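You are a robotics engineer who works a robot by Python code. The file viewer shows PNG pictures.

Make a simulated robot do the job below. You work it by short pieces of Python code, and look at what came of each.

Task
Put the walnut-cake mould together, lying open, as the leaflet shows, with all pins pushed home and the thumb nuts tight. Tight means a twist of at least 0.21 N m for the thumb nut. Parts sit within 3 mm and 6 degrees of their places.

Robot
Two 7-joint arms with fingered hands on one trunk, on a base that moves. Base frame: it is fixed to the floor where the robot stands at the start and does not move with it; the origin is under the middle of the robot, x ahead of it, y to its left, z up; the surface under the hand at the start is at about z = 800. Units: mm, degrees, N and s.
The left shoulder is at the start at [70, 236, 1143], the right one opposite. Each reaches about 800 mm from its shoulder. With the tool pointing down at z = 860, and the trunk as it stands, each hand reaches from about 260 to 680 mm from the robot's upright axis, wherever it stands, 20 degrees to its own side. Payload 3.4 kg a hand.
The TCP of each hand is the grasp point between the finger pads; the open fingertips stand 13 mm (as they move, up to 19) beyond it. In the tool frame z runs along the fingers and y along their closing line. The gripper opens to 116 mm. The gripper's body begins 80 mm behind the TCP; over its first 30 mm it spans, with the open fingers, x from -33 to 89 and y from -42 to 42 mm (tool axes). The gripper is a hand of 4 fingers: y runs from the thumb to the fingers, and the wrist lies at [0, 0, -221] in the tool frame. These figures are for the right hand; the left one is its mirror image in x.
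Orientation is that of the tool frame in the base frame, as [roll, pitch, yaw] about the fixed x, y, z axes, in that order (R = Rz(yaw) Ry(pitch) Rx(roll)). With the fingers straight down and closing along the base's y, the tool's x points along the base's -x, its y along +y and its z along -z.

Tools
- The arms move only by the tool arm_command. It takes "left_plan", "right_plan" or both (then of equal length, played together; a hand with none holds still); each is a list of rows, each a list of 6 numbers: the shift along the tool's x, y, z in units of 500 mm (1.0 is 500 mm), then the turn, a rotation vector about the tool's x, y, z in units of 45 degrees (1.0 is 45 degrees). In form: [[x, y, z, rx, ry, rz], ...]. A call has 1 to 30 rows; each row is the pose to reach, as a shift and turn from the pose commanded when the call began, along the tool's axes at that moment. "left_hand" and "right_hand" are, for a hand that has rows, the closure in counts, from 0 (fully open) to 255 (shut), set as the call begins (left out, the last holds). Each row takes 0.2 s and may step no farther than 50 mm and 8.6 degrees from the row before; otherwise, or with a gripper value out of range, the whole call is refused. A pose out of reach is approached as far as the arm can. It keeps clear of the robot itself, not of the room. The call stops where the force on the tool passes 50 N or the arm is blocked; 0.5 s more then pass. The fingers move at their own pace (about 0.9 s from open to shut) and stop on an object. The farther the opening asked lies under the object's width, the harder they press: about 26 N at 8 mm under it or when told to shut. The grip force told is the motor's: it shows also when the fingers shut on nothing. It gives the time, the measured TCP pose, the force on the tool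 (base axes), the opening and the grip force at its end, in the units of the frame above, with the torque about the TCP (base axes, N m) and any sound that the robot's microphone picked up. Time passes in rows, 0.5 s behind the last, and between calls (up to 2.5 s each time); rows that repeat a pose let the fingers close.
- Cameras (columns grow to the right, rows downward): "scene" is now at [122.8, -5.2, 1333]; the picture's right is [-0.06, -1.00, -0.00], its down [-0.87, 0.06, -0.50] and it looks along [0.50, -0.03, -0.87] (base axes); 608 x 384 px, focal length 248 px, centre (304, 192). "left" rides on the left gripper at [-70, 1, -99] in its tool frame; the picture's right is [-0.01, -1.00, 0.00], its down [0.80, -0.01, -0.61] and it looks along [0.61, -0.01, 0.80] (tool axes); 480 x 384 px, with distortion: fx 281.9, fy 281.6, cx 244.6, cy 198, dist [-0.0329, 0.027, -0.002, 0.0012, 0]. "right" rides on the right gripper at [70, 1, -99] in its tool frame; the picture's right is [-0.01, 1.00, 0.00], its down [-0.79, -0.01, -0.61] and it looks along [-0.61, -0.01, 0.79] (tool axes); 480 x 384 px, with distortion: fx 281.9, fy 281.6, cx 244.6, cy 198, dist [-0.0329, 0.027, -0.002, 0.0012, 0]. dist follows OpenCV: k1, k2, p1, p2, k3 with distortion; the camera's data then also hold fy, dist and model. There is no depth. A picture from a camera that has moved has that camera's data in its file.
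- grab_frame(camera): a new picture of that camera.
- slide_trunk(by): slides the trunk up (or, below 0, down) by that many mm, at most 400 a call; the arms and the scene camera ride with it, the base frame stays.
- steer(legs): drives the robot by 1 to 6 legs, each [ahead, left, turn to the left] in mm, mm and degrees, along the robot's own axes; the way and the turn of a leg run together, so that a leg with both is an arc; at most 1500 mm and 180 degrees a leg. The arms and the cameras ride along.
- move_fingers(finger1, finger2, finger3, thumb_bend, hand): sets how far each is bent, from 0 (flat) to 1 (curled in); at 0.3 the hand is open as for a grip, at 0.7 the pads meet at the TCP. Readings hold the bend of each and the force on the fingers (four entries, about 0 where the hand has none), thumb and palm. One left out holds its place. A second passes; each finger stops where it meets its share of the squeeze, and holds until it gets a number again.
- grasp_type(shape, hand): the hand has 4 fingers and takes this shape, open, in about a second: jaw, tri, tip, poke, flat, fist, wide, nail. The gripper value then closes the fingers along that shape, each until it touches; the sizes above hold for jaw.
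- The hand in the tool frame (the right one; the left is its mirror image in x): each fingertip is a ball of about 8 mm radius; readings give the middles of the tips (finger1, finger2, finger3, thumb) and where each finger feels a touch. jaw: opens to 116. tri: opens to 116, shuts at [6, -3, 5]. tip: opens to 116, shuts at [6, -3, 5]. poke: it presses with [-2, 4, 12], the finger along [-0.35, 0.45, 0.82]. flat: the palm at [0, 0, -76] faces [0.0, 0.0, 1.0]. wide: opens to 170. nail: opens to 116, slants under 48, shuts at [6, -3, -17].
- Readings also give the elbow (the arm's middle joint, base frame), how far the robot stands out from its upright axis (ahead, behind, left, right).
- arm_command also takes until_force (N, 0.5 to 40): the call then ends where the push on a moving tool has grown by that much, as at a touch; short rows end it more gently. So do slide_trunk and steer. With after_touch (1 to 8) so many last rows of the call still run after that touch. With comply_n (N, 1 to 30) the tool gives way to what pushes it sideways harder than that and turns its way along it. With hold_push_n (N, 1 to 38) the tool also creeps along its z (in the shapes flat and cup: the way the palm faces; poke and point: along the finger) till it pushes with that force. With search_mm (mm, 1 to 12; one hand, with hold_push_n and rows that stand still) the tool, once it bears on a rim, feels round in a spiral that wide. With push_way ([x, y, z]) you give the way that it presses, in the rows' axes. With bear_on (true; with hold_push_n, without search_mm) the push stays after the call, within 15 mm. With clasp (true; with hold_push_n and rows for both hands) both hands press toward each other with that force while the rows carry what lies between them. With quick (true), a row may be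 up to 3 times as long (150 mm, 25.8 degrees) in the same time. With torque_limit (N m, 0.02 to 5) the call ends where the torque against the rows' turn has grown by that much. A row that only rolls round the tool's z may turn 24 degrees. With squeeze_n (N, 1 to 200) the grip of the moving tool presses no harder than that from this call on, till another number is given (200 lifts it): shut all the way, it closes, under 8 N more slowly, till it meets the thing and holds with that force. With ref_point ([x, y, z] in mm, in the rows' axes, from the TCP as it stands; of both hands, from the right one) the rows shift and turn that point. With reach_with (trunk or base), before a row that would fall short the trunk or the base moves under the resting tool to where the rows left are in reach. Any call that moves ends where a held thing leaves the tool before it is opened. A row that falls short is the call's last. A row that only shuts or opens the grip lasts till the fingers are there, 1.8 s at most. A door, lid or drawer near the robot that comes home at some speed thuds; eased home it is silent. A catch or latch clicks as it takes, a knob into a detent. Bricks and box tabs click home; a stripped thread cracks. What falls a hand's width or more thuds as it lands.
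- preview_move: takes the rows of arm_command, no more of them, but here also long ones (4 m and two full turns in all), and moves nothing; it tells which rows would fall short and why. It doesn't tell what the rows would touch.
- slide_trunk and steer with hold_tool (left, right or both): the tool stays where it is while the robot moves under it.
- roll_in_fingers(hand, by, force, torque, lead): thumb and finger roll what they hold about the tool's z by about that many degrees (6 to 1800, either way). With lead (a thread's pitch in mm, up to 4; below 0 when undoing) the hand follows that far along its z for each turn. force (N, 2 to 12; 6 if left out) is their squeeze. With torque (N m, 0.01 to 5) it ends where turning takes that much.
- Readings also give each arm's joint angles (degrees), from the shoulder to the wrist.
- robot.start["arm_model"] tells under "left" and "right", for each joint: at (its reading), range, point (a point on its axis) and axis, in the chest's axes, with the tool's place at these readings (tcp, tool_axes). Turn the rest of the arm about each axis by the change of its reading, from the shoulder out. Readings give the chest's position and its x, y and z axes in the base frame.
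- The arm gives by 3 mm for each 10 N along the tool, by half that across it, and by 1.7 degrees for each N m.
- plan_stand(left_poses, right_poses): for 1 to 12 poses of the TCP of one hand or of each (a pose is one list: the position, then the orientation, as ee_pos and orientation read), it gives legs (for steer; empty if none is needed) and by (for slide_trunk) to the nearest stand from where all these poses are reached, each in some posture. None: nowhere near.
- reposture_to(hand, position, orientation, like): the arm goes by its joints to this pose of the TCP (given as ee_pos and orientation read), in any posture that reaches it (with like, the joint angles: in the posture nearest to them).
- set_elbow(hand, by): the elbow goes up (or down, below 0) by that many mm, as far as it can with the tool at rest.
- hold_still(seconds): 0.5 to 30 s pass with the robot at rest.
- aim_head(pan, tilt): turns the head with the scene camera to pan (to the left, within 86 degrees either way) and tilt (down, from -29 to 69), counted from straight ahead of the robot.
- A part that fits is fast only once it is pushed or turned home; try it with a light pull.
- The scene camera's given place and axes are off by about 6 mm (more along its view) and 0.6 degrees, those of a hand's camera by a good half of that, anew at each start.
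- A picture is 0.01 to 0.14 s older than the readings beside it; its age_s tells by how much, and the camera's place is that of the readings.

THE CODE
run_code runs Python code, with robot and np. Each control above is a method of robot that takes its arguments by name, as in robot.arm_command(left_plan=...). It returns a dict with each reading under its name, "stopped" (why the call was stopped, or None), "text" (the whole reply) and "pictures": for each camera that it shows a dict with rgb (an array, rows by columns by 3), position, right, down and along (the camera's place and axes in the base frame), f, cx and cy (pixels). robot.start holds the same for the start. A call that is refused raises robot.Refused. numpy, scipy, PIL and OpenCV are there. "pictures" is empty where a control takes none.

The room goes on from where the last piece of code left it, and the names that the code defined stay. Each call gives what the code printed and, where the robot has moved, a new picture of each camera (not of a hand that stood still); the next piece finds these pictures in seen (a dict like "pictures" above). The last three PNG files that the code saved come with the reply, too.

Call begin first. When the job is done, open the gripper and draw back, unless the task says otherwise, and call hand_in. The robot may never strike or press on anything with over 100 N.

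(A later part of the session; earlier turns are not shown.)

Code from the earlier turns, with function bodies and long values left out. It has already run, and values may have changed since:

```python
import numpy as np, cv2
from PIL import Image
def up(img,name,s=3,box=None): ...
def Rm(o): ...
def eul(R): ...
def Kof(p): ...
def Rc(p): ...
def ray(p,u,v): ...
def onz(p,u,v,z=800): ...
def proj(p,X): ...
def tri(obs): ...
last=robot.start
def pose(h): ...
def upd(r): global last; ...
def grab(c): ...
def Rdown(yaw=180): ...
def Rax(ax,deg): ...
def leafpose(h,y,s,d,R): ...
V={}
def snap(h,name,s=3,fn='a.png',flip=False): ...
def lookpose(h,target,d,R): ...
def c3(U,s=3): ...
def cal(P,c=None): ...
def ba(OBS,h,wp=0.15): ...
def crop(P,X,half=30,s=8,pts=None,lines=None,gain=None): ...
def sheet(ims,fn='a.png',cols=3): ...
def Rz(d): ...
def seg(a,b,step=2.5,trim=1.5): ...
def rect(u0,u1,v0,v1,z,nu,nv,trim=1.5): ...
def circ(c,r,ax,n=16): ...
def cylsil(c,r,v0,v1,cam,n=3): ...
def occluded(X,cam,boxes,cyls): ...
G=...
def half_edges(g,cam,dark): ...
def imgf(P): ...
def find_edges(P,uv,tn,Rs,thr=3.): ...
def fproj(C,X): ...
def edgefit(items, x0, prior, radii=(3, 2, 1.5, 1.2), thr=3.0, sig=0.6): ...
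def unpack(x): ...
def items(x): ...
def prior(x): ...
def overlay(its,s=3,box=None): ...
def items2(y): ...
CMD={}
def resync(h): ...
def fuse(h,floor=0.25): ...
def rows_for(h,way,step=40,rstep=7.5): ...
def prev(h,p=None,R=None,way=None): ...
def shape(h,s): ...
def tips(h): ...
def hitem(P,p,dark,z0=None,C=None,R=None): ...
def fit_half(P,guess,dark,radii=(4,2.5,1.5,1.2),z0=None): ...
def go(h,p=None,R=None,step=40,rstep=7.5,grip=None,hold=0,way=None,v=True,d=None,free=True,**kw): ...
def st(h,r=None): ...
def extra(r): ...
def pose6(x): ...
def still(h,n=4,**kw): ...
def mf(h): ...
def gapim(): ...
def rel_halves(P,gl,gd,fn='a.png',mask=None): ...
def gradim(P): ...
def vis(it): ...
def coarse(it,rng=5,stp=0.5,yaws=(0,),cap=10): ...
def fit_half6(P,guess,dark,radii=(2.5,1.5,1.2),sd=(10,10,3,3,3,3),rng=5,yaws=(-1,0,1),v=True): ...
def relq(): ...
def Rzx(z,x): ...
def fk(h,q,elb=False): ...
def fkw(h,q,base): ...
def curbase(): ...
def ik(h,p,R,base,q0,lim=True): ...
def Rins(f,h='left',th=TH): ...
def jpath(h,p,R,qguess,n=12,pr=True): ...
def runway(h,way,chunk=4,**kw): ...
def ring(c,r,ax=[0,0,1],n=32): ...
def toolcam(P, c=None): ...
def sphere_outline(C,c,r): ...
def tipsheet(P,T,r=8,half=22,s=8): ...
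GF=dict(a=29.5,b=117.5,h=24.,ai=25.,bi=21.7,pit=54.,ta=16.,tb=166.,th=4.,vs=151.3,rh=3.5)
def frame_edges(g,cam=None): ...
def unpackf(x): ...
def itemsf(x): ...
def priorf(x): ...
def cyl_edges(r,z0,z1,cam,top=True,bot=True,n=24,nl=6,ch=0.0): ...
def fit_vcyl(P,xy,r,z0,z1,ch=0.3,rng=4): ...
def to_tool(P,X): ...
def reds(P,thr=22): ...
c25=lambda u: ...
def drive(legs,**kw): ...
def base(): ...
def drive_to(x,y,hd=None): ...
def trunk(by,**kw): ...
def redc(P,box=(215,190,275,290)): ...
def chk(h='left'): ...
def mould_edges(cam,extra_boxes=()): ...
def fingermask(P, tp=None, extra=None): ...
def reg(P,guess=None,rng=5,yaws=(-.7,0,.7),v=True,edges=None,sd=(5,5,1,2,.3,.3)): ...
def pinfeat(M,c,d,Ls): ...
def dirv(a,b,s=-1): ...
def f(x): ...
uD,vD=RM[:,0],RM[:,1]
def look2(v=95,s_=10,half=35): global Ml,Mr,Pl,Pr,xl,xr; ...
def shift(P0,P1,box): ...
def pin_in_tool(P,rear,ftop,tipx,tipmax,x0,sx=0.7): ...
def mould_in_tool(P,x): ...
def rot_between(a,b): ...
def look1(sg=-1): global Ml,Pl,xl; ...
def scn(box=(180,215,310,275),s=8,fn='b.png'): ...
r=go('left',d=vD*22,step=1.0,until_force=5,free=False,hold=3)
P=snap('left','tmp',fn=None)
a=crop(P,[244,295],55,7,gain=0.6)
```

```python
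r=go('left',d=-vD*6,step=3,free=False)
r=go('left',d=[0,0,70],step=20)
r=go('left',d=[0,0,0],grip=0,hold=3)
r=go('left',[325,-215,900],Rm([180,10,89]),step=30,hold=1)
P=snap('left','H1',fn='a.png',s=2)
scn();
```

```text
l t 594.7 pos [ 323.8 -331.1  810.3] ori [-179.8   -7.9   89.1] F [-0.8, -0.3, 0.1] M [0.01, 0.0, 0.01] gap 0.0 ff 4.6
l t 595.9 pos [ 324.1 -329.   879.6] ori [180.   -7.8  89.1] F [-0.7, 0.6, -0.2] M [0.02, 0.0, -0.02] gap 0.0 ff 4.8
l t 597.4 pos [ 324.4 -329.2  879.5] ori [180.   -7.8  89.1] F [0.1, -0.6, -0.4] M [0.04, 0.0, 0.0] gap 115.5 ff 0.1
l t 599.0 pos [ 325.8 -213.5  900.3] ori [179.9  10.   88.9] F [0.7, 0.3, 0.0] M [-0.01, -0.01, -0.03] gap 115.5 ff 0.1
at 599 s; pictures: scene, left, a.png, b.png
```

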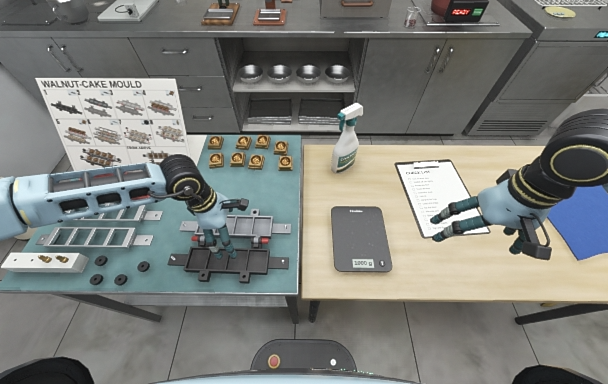

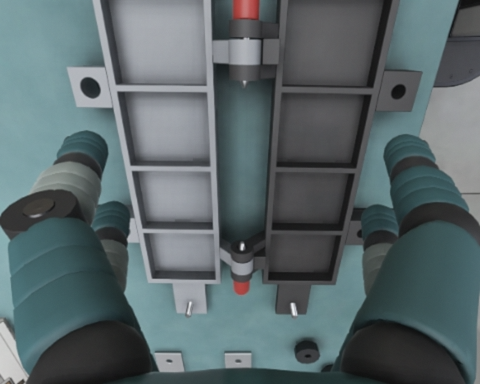

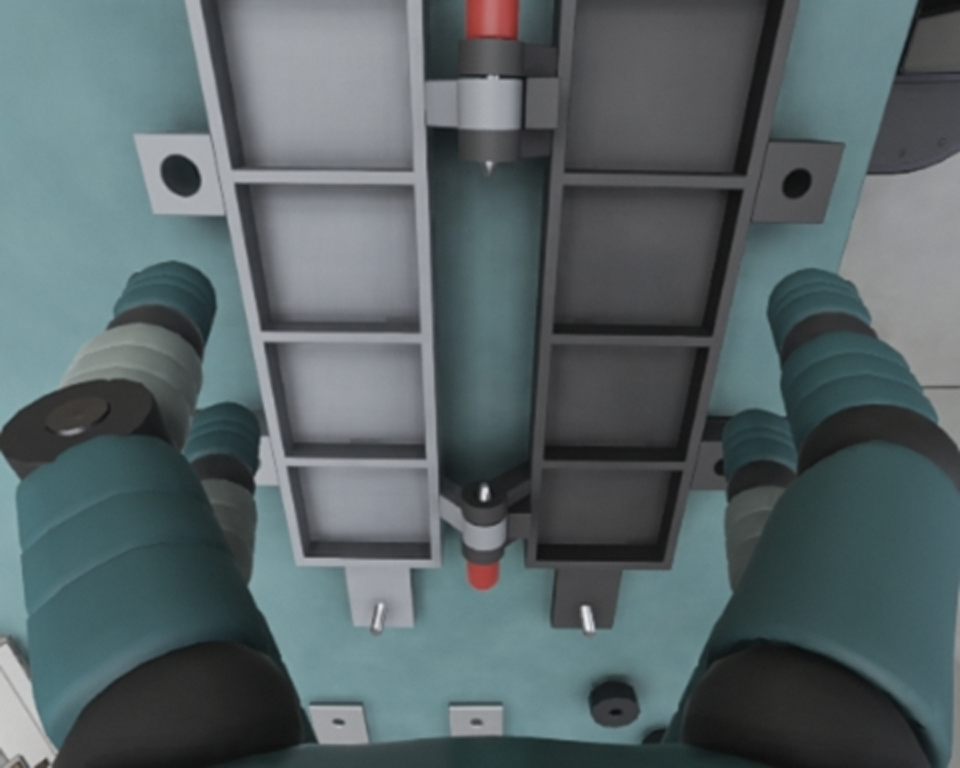

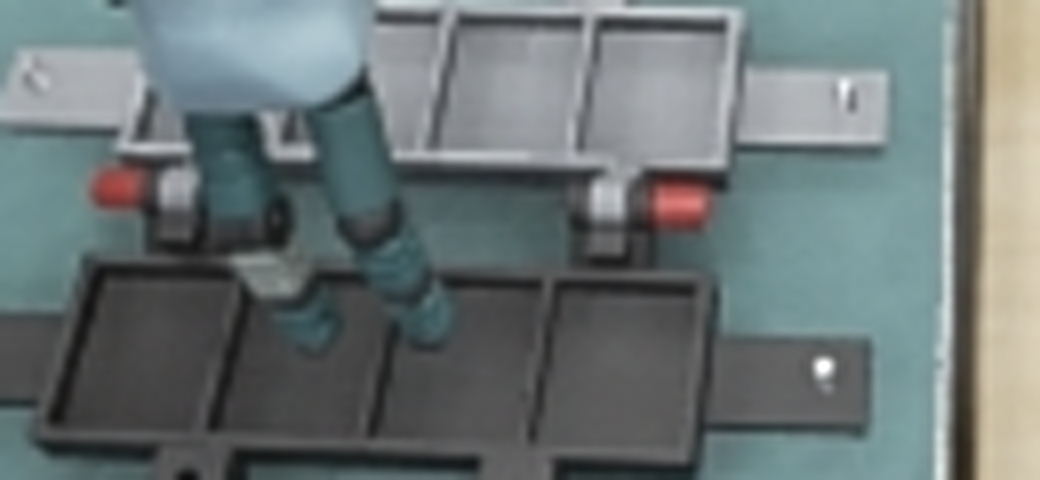

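```python
r=go('left',[325,-232,900],Rm([180,12,89]),step=30,hold=1)
P=snap('left','H2',fn=None); P['mask']=fingermask(P)
x,M,it=reg(P)
V['H1']['mask']=fingermask(V['H1']); x1,M1,it1=reg(V['H1'])
sheet([crop(M,[52,-85,31.4],60,7,gain=0.8)],cols=1)
overlay([it],2) if False else None
print(G,GF)
```

```text
l t 599.7 pos [ 326.1 -231.7  898.8] ori [-179.9   11.8   89. ] F [0.1, 0.2, -0.2] M [0.03, -0.03, 0.01] gap 115.5 ff 0.1
reg [ 273.31 -194.2    -1.19  800.31   -0.12   -0.12] [647] 0.19
reg [ 275.15 -193.89   -1.29  800.01   -0.07   -0.01] [595] 0.2
{'a': 33, 'b': 110.9, 'hb': 20.0, 'ai': 28.55, 'bi': 25.05, 'pit': 54, 'ul': 45, 'vl': 54, 'rl_d': np.float64(4.000238979193368), 'rl_l': np.float64(5.659586158198244), 'uh': 52, 'zh': 31.4, 'rk': 8.8, 'vh': 75, 'wk': 6.1, 'f0': 6.5, 'f1': 14.5, 'hl': np.float64(20.310802317214947), 'wl': 12.5, 'ta': np.float64(15.856121911240763), 'tb': 166.6, 'th': np.float64(6.0773313300773255), 'vs': 153.0, 'zs': 24.0} {'a': np.float64(29.615994083295075), 'b': np.float64(117.54105538424511), 'h': 24.0, 'ai': np.float64(25.670011105256936), 'bi': np.float64(22.207888568974024), 'pit': np.float64(53.91166824836789), 'ta': np.float64(15.792099587052517), 'tb': np.float64(166.5189496176956), 'th': np.float64(3.101771939558965), 'vs': np.float64(151.7068563353467), 'rh': np.float64(3.6154668689532476)}
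at 600 s; pictures: scene, left, a.png
```

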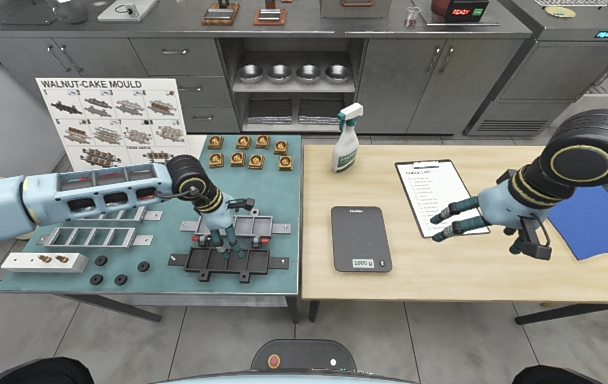

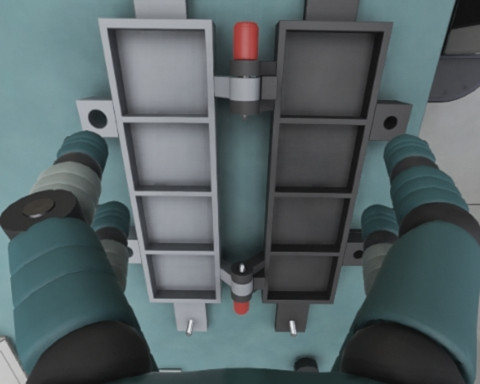

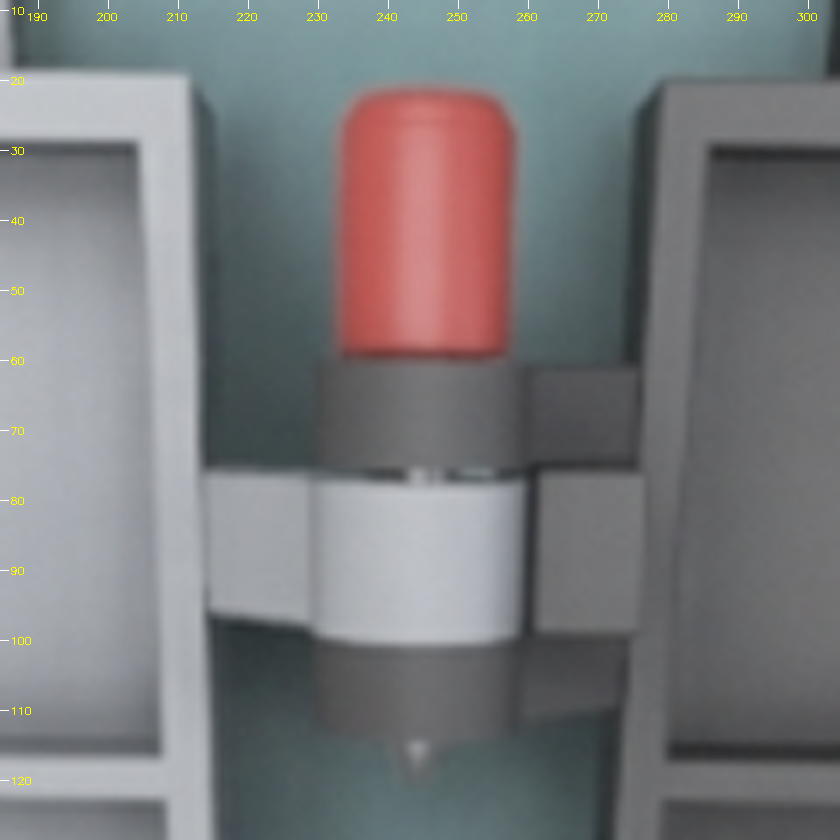

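```python
MP=np.array([274.5,-194.0,-1.22,800,0,0])
r=go('left',[300,-170,1020],Rm([180,0,100]),step=40)
shape('left','jaw')
print(list(V.keys()))
for h in ('left','right'):
    for yaw in (90,-90):
        for p in ([740,-60,815],[740,-320,815],[650,-200,815]):
            try:
                q=robot.plan_stand(**{h+'_poses':[p+[180,0,yaw]]}); print(h,yaw,p,{k:v for k,v in q.items() if k not in('text','pictures')})
            except Exception as e: print(h,yaw,p,e)
print(robot.start['arm_model']['right'])
```

```text
l t 601.0 pos [ 299.7 -170.  1021.4] ori [180.    0.   99.9] F [-0.2, 0.4, -0.8] M [-0.01, 0.01, 0.02] gap 115.5 ff 0.1
['L1', 'L2', 'L3', 'L4', 'R1', 'L5', 'R2', 'R3', 'R4', 'R5', 'R6', 'R7', 'T0', 'T1', 'T2', 'T3', 'T4', 'T5', 'T6', 'T7', 'T8', 'T9', 'G1', 'G2', 'G3', 'G4', 'G5', 'G6', 'G7', 'G8', 'G9', 'G10', 'G11', 'G12', 'H1', 'L6', 'L7', 'L8', 'L9', 'L10', 'L11', 'L12', 'L13', 'L14', 'R14', 'L15', 'F1', 'F2', 'F3', 'F4', 'F5', 'F6', 'chk', 'I1', 'I2', 'I3', 'I4', 'J1', 'J2', 'tmp', 'H2']
left 90 [740, -60, 815] {'stopped': None, 'legs': [[225.0, 375.0, 0.0], [0.0, 0.0, -30.0]], 'by': -200.0}
left 90 [740, -320, 815] {'stopped': None, 'legs': [[150.0, 300.0, 0.0], [0.0, 0.0, -90.0]], 'by': -200.0}
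left 90 [650, -200, 815] {'stopped': None, 'legs': [[150.0, 300.0, 0.0], [0.0, 0.0, -60.0]], 'by': 0.0}
left -90 [740, -60, 815] {'stopped': None, 'legs': [[150.0, 300.0, 0.0], [0.0, 0.0, -60.0]], 'by': -100.0}
left -90 [740, -320, 815] {'stopped': None, 'legs': [[150.0, 300.0, 0.0], [0.0, 0.0, -90.0]], 'by': -200.0}
left -90 [650, -200, 815] {'stopped': None, 'legs': [[150.0, 300.0, 0.0], [0.0, 0.0, -60.0]], 'by': 0.0}
right 90 [740, -60, 815] {'stopped': None, 'legs': [[225.0, 375.0, 0.0], [0.0, 0.0, 30.0]], 'by': -200.0}
right 90 [740, -320, 815] {'stopped': None, 'legs': [[300.0, 375.0, 0.0]], 'by': -200.0}
right 90 [650, -200, 815] {'stopped': None, 'legs': [[300.0, 375.0, 0.0]], 'by': 0.0}
right -90 [740, -60, 815] {'stopped': None, 'legs': [[225.0, 375.0, 0.0], [0.0, 0.0, 30.0]], 'by': -200.0}
right -90 [740, -320, 815] {'stopped': None, 'legs': [[300.0, 375.0, 0.0]], 'by': -200.0}
right -90 [650, -200, 815] {'stopped': None, 'legs': [[300.0, 375.0, 0.0]], 'by': 0.0}
{'at': [71.04, 66.3, -47.59, 121.27, 96.6, -115.13, -36.39], 'range': [[-66.0, 170.0], [-23.0, 147.0], [-147.0, 147.0], [2.0, 144.0], [-164.0, 164.0], [-115.0, 115.0], [-172.0, 172.0]], 'point': [[67.1, -168.6, 0.4], [67.1, -235.5, 0.4], [98.3, -310.6, -10.2], [195.7, -477.4, -22.9], [269.8, -424.6, 21.6], [380.3, -274.1, 109.6], [380.5, -274.1, 54.6]], 'axis': [[0.0, -1.0, 0.0006], [-0.3225, -0.0005, -0.9466], [0.3805, -0.9157, -0.1291], [-0.3465, -0.2706, 0.8982], [0.5353, 0.7292, 0.4262], [0.805, -0.5932, 0.0039], [0.0041, -0.0009, -1.0]], 'slides': [False, False, False, False, False, False, False], 'tcp': [381.2, -274.3, -111.8], 'tool_axes': [[-1.0, -0.0001, -0.0041], [-0.0001, 1.0, -0.0009], [0.0041, -0.0009, -1.0]]}
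at 602 s; pictures: scene, left
```

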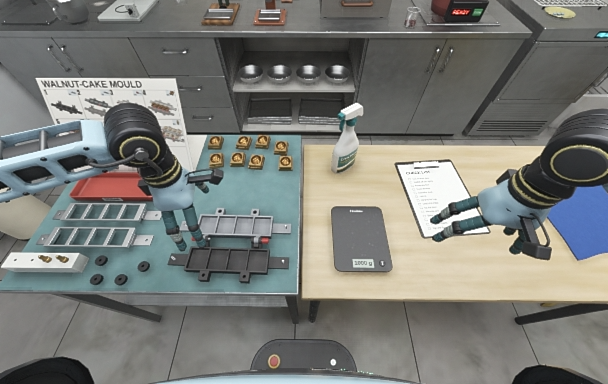

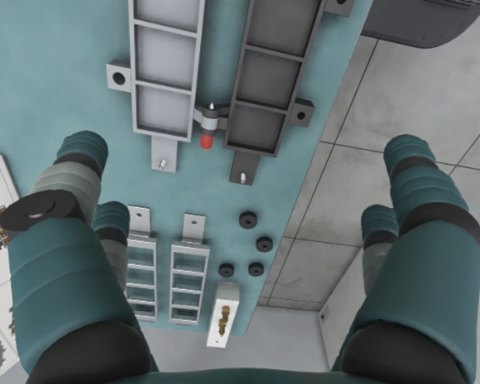

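```python
r=go('left',[260,-20,1030],Rm([180,0,170]),step=40)
r=go('left',[170,40,1000],Rm([180,0,245]),step=40)
r=go('left',[130,20,980],Rm([180,-38,252]),step=40,hold=1)
P=snap('left','B1',fn='a.png',s=2)
print(last['left_joint angles'])
```

```text
l t 604.3 pos [ 260.   -18.2 1028.3] ori [-179.8    0.   170.1] F [0.1, -0.1, 0.5] M [0.0, 0.03, 0.01] gap 115.5 ff 0.0
l t 606.8 pos [ 168.9   40.5 1000.8] ori [-179.8   -0.1 -115.2] F [0.3, -0.1, -0.3] M [0.0, 0.0, 0.01] gap 115.5 ff 0.1
l t 609.0 pos [129.   21.2 980.1] ori [ 180.   -38.1 -108. ] F [0.3, -0.6, 0.3] M [-0.02, 0.03, 0.0] gap 115.5 ff 0.0
[86.3, 114.1, -110.4, 107.5, -61.4, 85.1, -32.1]
at 609 s; pictures: scene, left, a.png
```

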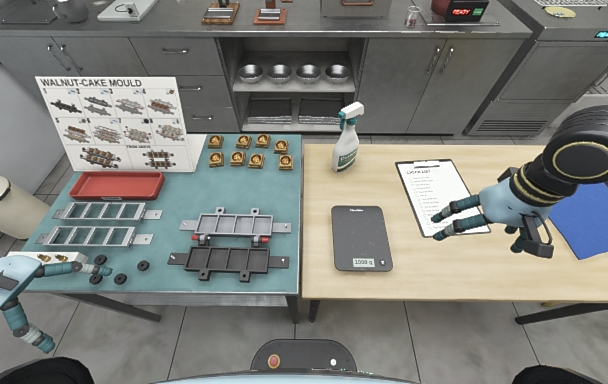

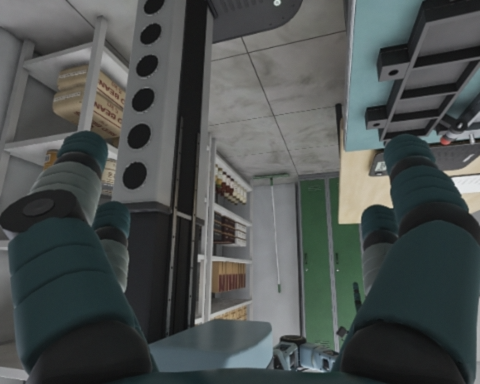

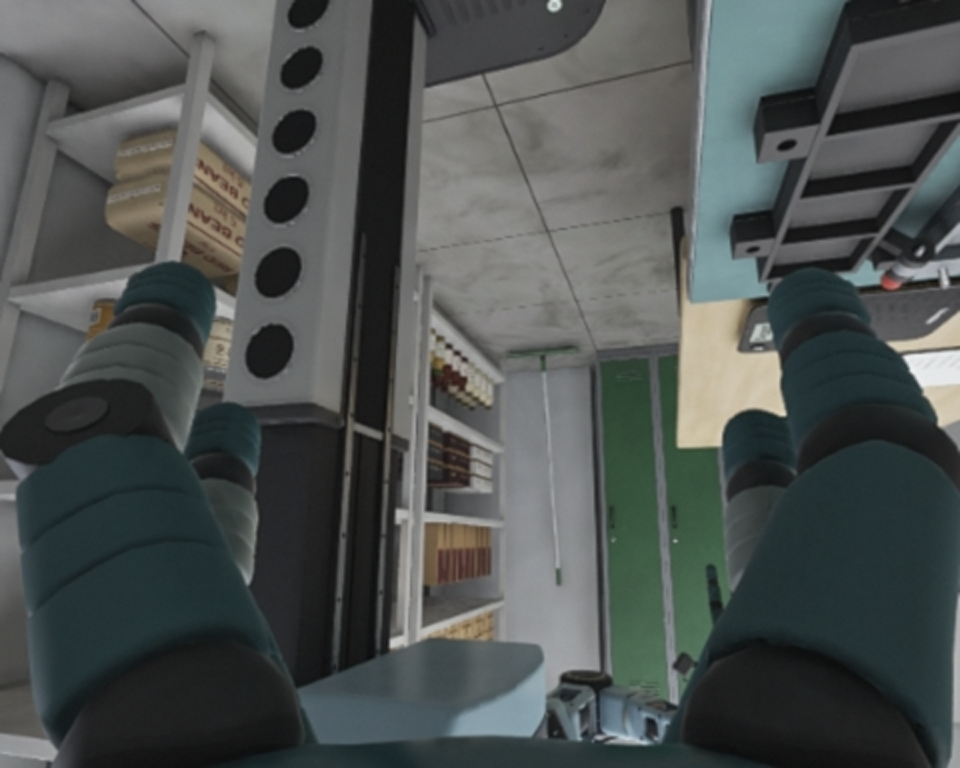

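```python
C=cal(V['B1'])
def ray(C,uv):
    X=onz(C,uv,0.0) if False else None
    K=np.array([[281.9,0,244.6],[0,281.6,198],[0,0,1]]); n=cv2.undistortPoints(np.array([[uv]],float),K,np.array([-0.0329,0.027,-0.002,0.0012,0]))[0,0]
    d=Rc(C)@np.r_[n,1]; return d/np.linalg.norm(d)
o=C['position']; print(o)
for nm,uv in dict(colnear=(170,200),colfar=(205,210),colback=(113,195),ch1=(270,322),ch2=(222,320),ch3=(272,335),ch4=(150,343),ch5=(250,350)).items():
    d=ray(C,uv); print(nm,[np.round(o+d*(y-o[1])/d[1]) for y in (-300,-350,-404,-460,-520)])
print('table edge',onz(C,(347,60),800),onz(C,(345,140),800))
```

```text
[ 165.01  131.73 1012.16]
colnear [array([-115., -300.,  891.]), array([-147., -350.,  877.]), array([-182., -404.,  862.]), array([-218., -460.,  846.]), array([-257., -520.,  830.])]
colfar [array([ -44., -300.,  914.]), array([ -68., -350.,  902.]), array([ -94., -404.,  890.]), array([-121., -460.,  877.]), array([-150., -520.,  863.])]
colback [array([-246., -300.,  873.]), array([-293., -350.,  857.]), array([-345., -404.,  839.]), array([-398., -460.,  821.]), array([-455., -520.,  802.])]
ch1 [array([  68., -300., 1087.]), array([  57., -350., 1096.]), array([  45., -404., 1105.]), array([  32., -460., 1115.]), array([  19., -520., 1125.])]
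ch2 [array([  -7., -300., 1089.]), array([ -27., -350., 1098.]), array([ -48., -404., 1107.]), array([ -71., -460., 1117.]), array([ -95., -520., 1128.])]
ch3 [array([  71., -300., 1104.]), array([  60., -350., 1115.]), array([  48., -404., 1127.]), array([  36., -460., 1139.]), array([  23., -520., 1151.])]
ch4 [array([-133., -300., 1132.]), array([-167., -350., 1146.]), array([-205., -404., 1161.]), array([-243., -460., 1177.]), array([-285., -520., 1193.])]
ch5 [array([  38., -300., 1127.]), array([  23., -350., 1141.]), array([   7., -404., 1155.]), array([  -9., -460., 1170.]), array([ -27., -520., 1186.])]
Traceback (most recent call last):
  File "code115", line 10, in <module>
    print('table edge',onz(C,(347,60),800),onz(C,(345,140),800))
                       ~~~^^^^^^^^^^^^^^^^
  File "code2", line 15, in onz
    r=ray(p,u,v); o=np.array(p['position']); return o+r*(z-o[2])/r[2]
TypeError: ray() takes 2 positional arguments but 3 were given
at 609 s; pictures: none, as the robot has not moved
```

```python
def ray(p,u,v):
    d=p.get('dist',None)
    xy=cv2.undistortPoints(np.array([[[u,v]]],float),Kof(p),None if d is None else np.array(d,float))[0,0]
    r=Rc(p)@np.array([xy[0],xy[1],1]); return r/np.linalg.norm(r)
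print('table edge',onz(C,347,60,800),onz(C,345,140,800))
r=go('left',[170,20,1030],Rm([180,0,240]),step=40)
r=go('left',[215,-60,1060],Rm([180,0,150]),step=40)
drive_to(-89,-30,0)
print(last['left_joint angles'],last['right_joint angles'])
S=grab('scene'); up(S['rgb'],'a.png',2)
```

```text
table edge [ 190.14 -135.75  800.  ] [ 193.31 -331.51  800.  ]
l t 610.7 pos [ 171.8   18.9 1028. ] ori [ 179.9    0.1 -120.2] F [1.1, 0.0, 0.0] M [0.0, 0.01, 0.03] gap 115.5 ff 0.1
l t 613.7 pos [ 215.   -60.9 1059.2] ori [179.9  -0.3 150.1] F [1.2, 0.6, 0.2] M [0.01, -0.04, 0.0] gap 115.5 ff 0.0
base [-86.8, -20.6, -0.4] stop None [390.0, 263.0, 577.0, 574.0]
[82.8, 101.2, -82.3, 140.0, -88.8, 89.4, -80.7] [64.8, 90.4, -64.0, 135.3, 90.7, -90.4, -35.8]
at 617 s; pictures: scene, right, left, a.png
```

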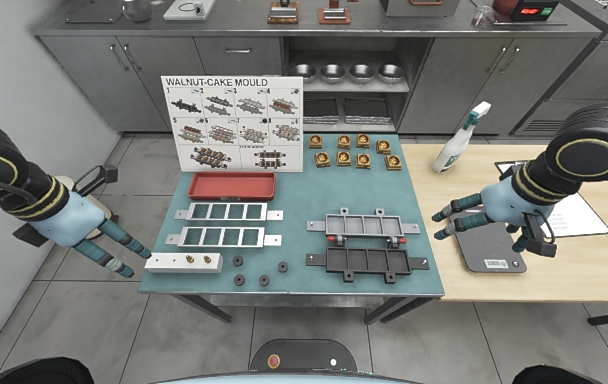

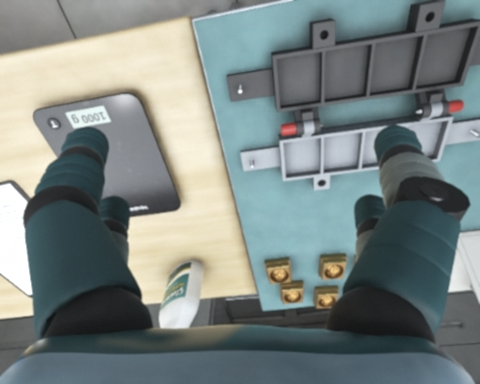

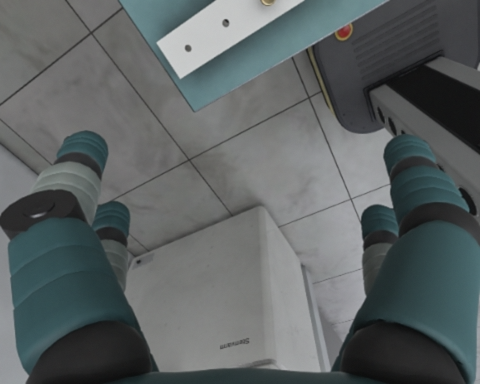

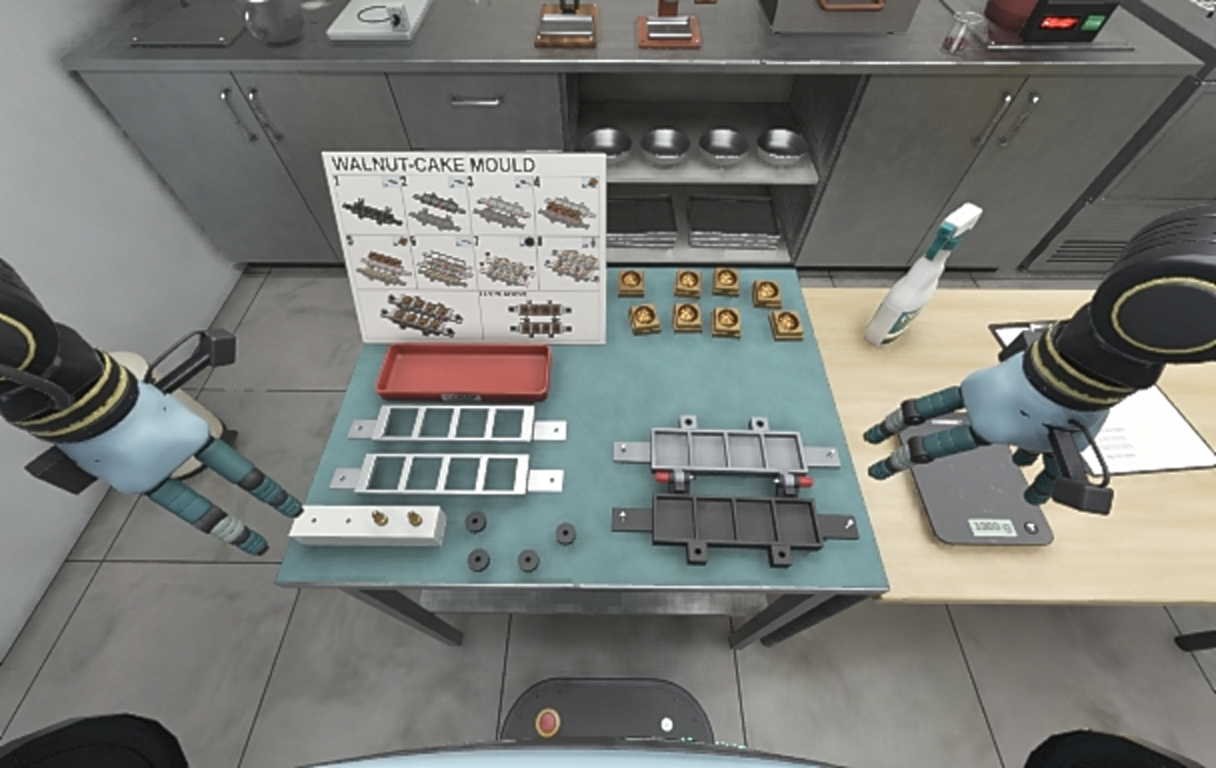

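```python
S1=grab('scene')
drive_to(-230,-20,0)
S2=grab('scene')
Image.fromarray(np.vstack([cv2.resize(S_['rgb'][r0:r0+110,130:460],None,fx=4,fy=4,interpolation=cv2.INTER_CUBIC) for S_,r0 in((S1,270),(S2,225))])).save('a.png')
```

```text
base [-234.3, -27.0, -0.0] stop None [391.0, 263.0, 576.0, 575.0]
at 619 s; pictures: scene, right, left, a.png
```

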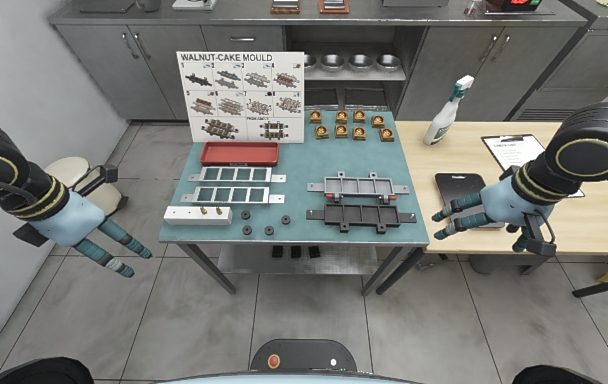

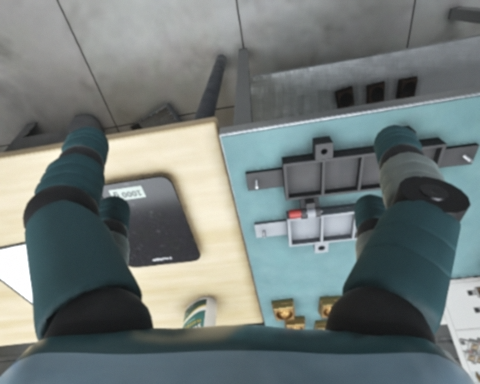

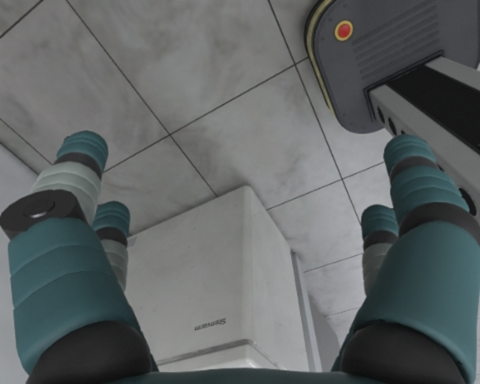

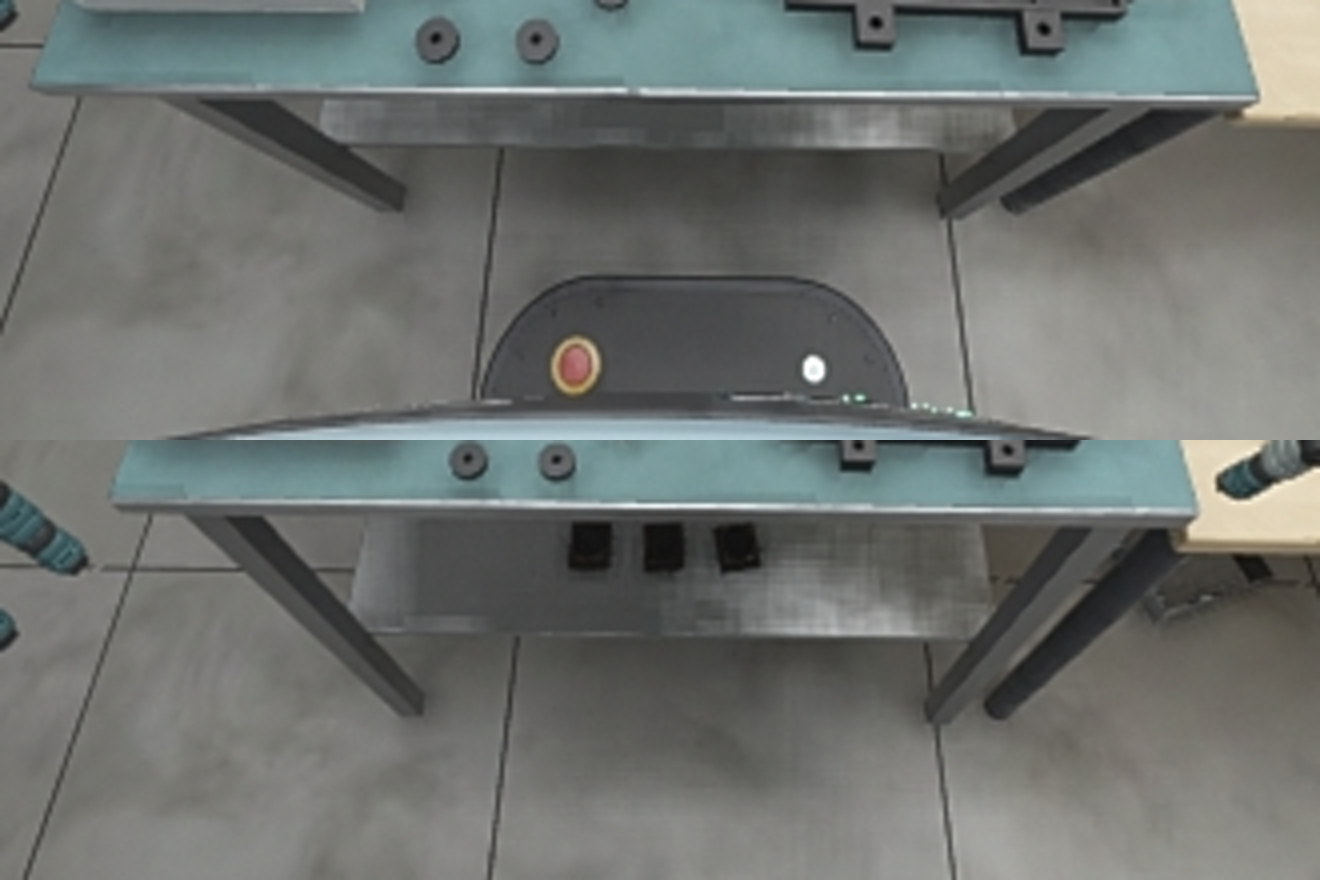

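```python
def cross2(obs):
    A=[];b=[]
    for P,u,v in obs:
        d=ray(P,u,v); o=np.array(P['position']); n=np.array([d[2],-d[0]]); A.append(n); b.append(n@o[[0,2]])
    return np.linalg.lstsq(np.array(A),np.array(b),rcond=None)[0]
print('shelf edge x,z',cross2([(S1,300,306.3),(S2,300,273.5)]))
print('table edge x,z',cross2([(S1,300,292.3),(S2,300,241.5)]))
for z in (150,200,250,300): print(z,'shelf',onz(S2,300,273.5,z),onz(S2,130+352/4,225+(605-440)/4,z),'deck front',onz(S1,304,338.6,z)-[-86.8,-20.6,0],onz(S1,250,368,z)-[-86.8,-20.6,0])
print('feet',onz(S2,130+410/4,225+(714-440)/4,0),onz(S2,130+938/4,225+(722-440)/4,0))
PLc=seen['left']; 
print('estop',tri([(S2,130+575/4,270+364/4),(PLc,344,30)]))
```

```text
shelf edge x,z [252.75 293.82]
table edge x,z [196.99 790.68]
150 shelf [296.    -0.98 150.  ] [334.18 441.41 150.  ] deck front [227.99  -2.21 150.  ] [118.03 233.27 150.  ]
200 shelf [280.96  -1.8  200.  ] [317.7  423.88 200.  ] deck front [224.16  -2.16 200.  ] [118.36 224.42 200.  ]
250 shelf [265.92  -2.62 250.  ] [301.22 406.35 250.  ] deck front [220.34  -2.11 250.  ] [118.69 215.58 250.  ]
300 shelf [250.89  -3.43 300.  ] [284.74 388.82 300.  ] deck front [216.51  -2.05 300.  ] [119.01 206.74 300.  ]
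feet [228.68 381.13   0.  ] [ 219.   -362.17    0.  ]
estop (array([-88.21,  98.38, 270.11]), [[0.1, -0.1], [-0.1, 0.2]])
at 619 s; pictures: none, as the robot has not moved
```

```python
drive_to(-10,-30,0)
trunk(-110)
print(pose('right')[0],pose('left')[0])
r=go('right',[540,-290,950],Rm([180,0,180]),step=40,hold=1)
P=snap('right','N1',fn='a.png',s=2)
r=go('right',[530,-130,950],Rm([180,0,180]),step=40,hold=1)
P=snap('right','N2',fn='b.png',s=2)
```

```text
base [-8.3, -24.8, 0.0] stop None [389.0, 263.0, 575.0, 575.0]
trunk [-7.6, -26.5, 1166.8] None [-674.0, 266.0]
[ 324.6 -340.3  951.5] [292.9 317.2 950.3]
r t 625.8 pos [ 540.4 -289.3  950.6] ori [ 179.9    0.2 -179.7] F [-0.3, -1.0, -1.2] M [0.04, -0.02, 0.01] gap 115.3 ff 0.1
r t 627.3 pos [ 529.9 -129.5  949.3] ori [ 180.     0.1 -179.8] F [-0.1, 0.2, 0.9] M [-0.07, 0.03, -0.03] gap 115.3 ff 0.1
at 627 s; pictures: scene, right, left, a.png, b.png
```

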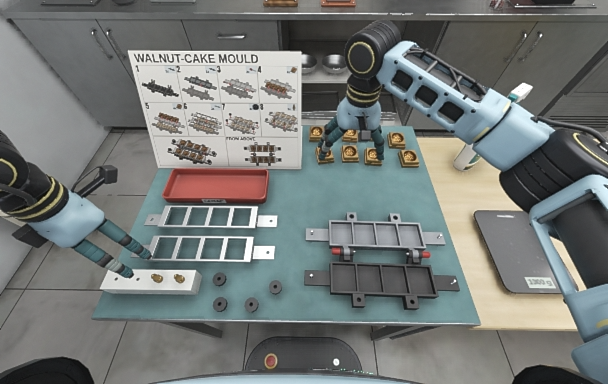

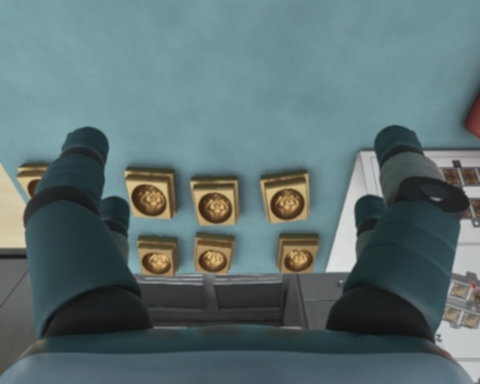

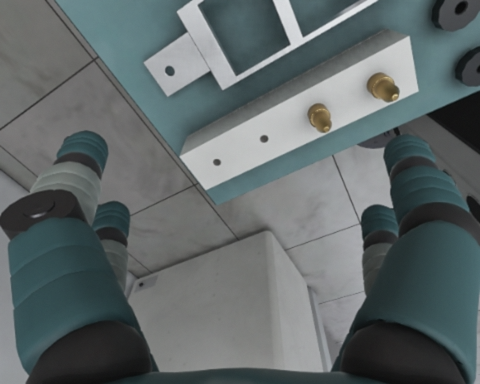

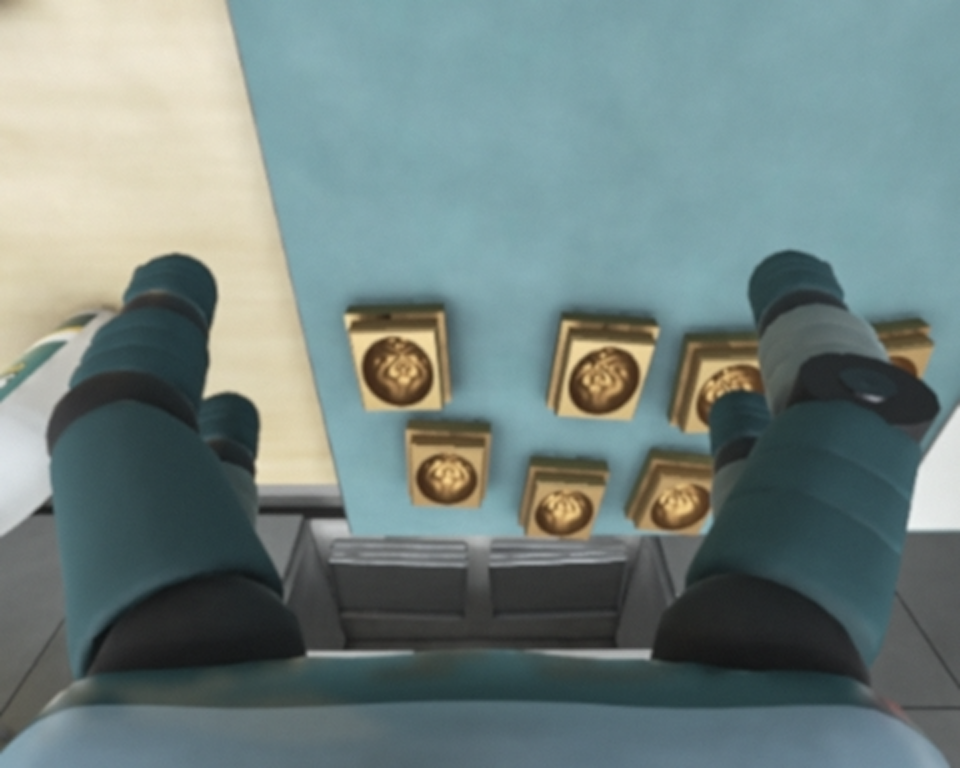

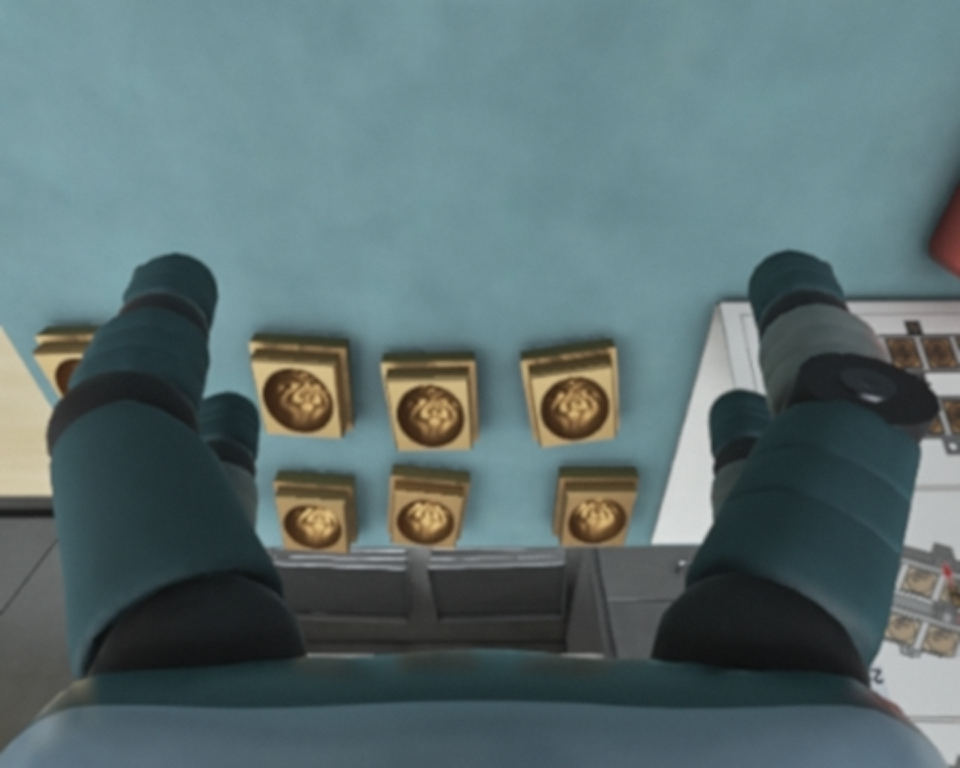

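```python
r=go('right',[585,-215,880],Rm([180,0,180]),step=40,hold=1)
P=snap('right','N3',fn='a.png',s=2)
r=go('right',[590,-235,875],Rm([180,28,180]),step=40,hold=1)
P=snap('right','N4',fn='b.png',s=2)
print(last['right_joint angles'],last['right_elbow'])
```

```text
r t 628.8 pos [ 584.1 -215.4  878.7] ori [ 179.9   -0.1 -179.8] F [0.6, 0.5, 0.1] M [-0.02, 0.02, 0.0] gap 115.3 ff 0.0
r t 630.0 pos [ 590.2 -236.5  873.7] ori [179.8  27.8 179.5] F [-0.4, -0.1, 0.2] M [0.0, 0.02, 0.02] gap 115.3 ff 0.0
[65.0, 45.5, -74.2, 94.4, 51.4, -70.2, -39.0] [255.5, -441.3, 1085.4]
at 630 s; pictures: scene, right, a.png, b.png
```

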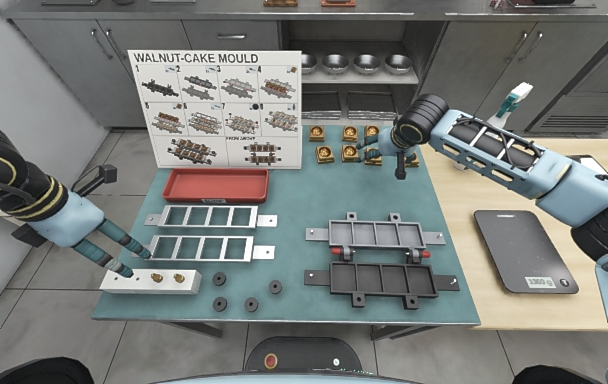

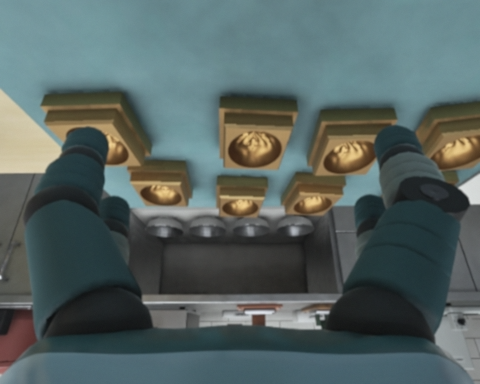

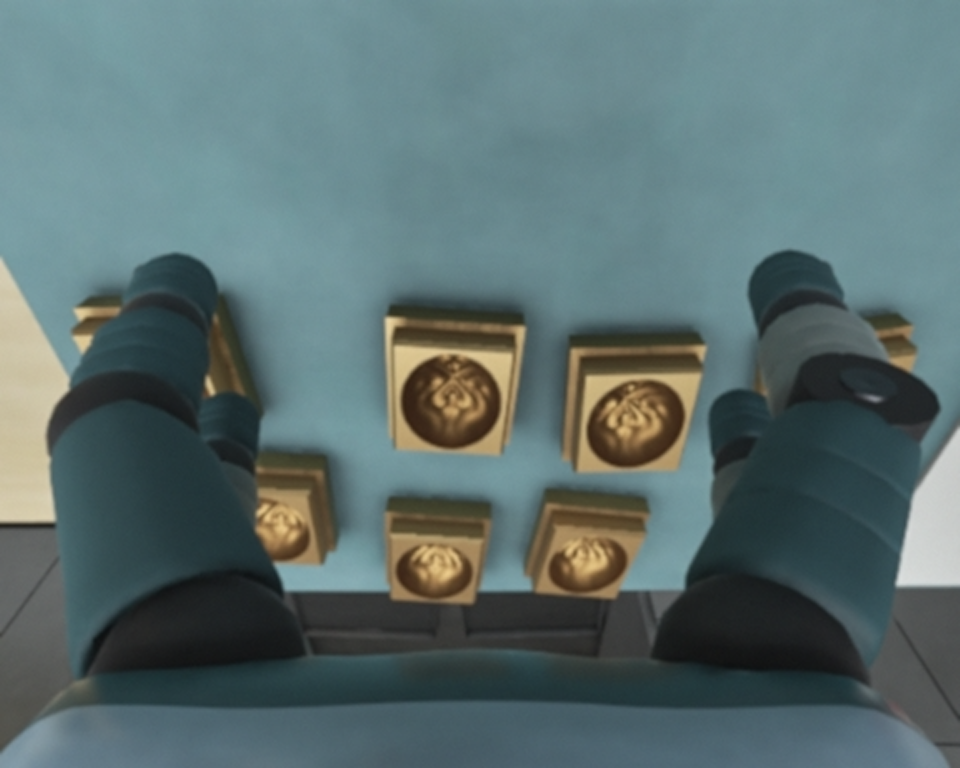

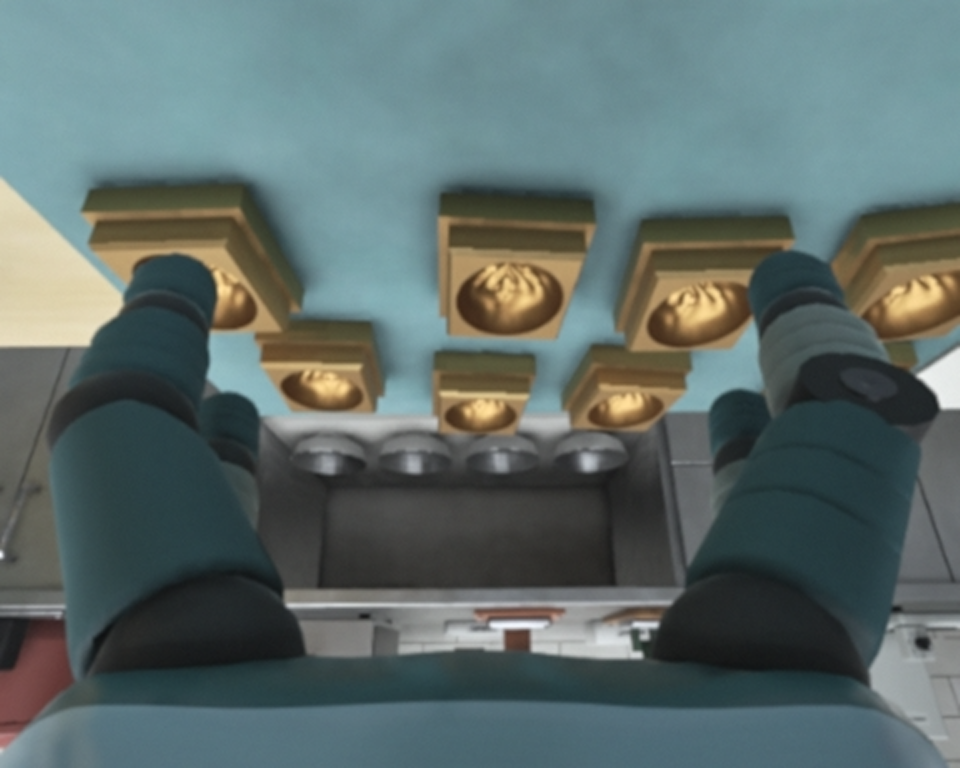

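```python
GI=dict(a1=28,b1=24.5,h1=10,a2=25,b2=21.5,h2=20)
def ins_edges(g,cam):
    a1,b1,h1,a2,b2,h2=[g[k] for k in('a1','b1','h1','a2','b2','h2')]
    E=[rect(-a1,a1,-b1,b1,h1,10,10,3),rect(-a2,a2,-b2,b2,h2,10,10,3),rect(-a2,a2,-b2,b2,h1+.05,8,8,3),rect(-a1,a1,-b1,b1,0.05,8,8,3)]
    return np.vstack(E),[([-a1,-b1,0],[a1,b1,h1]),([-a2,-b2,h1],[a2,b2,h2])],[]
C1=cal(V['N1']);C2=cal(V['N2'])
px=[('N1',(398,372)),('N1',(604,381)),('N2',(431,414)),('N2',(574,407)),('N1',(446,477)),('N1',(564,512)),('N2',(426,520)),('N2',(597,519))]
IP=[]
for n,(u,v) in px:
    X=onz(cal(V[n]),u/2,v/2,820); IP.append([X[0],X[1],0.]); print(X)
IP=np.array(IP)
```

```text
[ 631.51 -334.75  820.  ]
[ 637.6  -229.39  820.  ]
[ 647.35 -159.99  820.  ]
[643.08 -83.95 820.  ]
[ 707.36 -313.96  820.  ]
[ 738.96 -241.7   820.  ]
[ 733.65 -168.85  820.  ]
[733.67 -61.23 820.  ]
at 630 s; pictures: none, as the robot has not moved
```

```python
def ins_item(P,x,g=None,C=None):
    C=C or cal(P); R,t=pose6(x); E,bx,cy=ins_edges(g or GI,None); return (P,C,E,R,t,bx,cy)
# coarse yaw per insert
for k in range(8):
    best=(-1,)
    for n in ('N1','N2','N3'):
        it=ins_item(V[n],[IP[k,0],IP[k,1],0,800,0,0])
        if vis(it).sum()<70: continue
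        s,d,yw=coarse(it,3,yaws=np.arange(-12,12.1,1.5),cap=20)
        print(k,n,round(s,1),d,yw)
        if s>best[0]: best=(s,d,yw)
    IP[k,:2]+=best[1][:2]; IP[k,2]=best[2]
names=['N1','N2','N3','N4']; keys=list(GI)
def itemsI(x):
    g=dict(zip(keys,x[:6])); out=[]
    for j,n in enumerate(names):
        C=dict(cal(V[n])); C['position']=C['position']+x[30+3*j:33+3*j]
        for k in range(8):
            out.append(ins_item(V[n],[*x[6+3*k:9+3*k],800,0,0],g,C))
    return out
x0=np.r_[[GI[k] for k in keys],IP.ravel(),np.zeros(12)]
x,info=edgefit(itemsI,x0,lambda x:np.r_[(x[:30]-x0[:30])/5,x[30:]/0.5],radii=(2.5,1.5,1.2))
print(x[:6],info['mad']); print(x[6:30].reshape(8,3)); print(x[30:].reshape(4,3))
its=itemsI(x)
Image.fromarray(np.vstack([overlay(its[16:24],3,(20,130,470,310)),overlay(its[24:32],3,(20,70,470,230))])).save('a.png')
```

```text
0 N1 14.5 [-0.5 -0.5  0. ] 1.5
1 N1 15.8 [-0.5 -0.5  0. ] -6.0
1 N2 13.5 [-1.  -2.5  0. ] -4.5
1 N3 13.4 [2.  0.5 0. ] -4.5
2 N2 14.3 [ 0.5 -1.5  0. ] 0.0
2 N3 13.7 [2.5 0.5 0. ] 1.5
3 N2 13.1 [0.  0.5 0. ] 10.5
4 N1 12.1 [ 0. -1.  0.] -3.0
5 N1 12.2 [-1.  -0.5  0. ] -7.5
5 N2 11.1 [-2.  -0.5  0. ] -4.5
5 N3 10.9 [1. 0. 0.] -3.0
6 N2 11.3 [-1.  -0.5  0. ] -6.0
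6 N3 11.1 [ 2.5 -0.5  0. ] -9.0
7 N2 10.6 [ 0.  -0.5  0. ] -1.5
[28.24 24.67  9.42 24.41 20.37 20.98] 0.21601116646612684
[[ 630.79 -335.04    1.32]
 [ 636.96 -229.53   -4.62]
 [ 647.54 -161.05    1.26]
 [ 642.92  -84.4     9.65]
 [ 707.64 -313.65   -3.62]
 [ 738.34 -241.78   -5.74]
 [ 733.67 -169.59   -8.46]
 [ 733.94  -62.38   -0.64]]
[[-0.54  0.51  0.48]
 [-0.41 -0.26 -0.04]
 [ 0.84 -0.95  0.02]
 [ 0.1   0.7  -0.66]]
at 630 s; pictures: a.png
```

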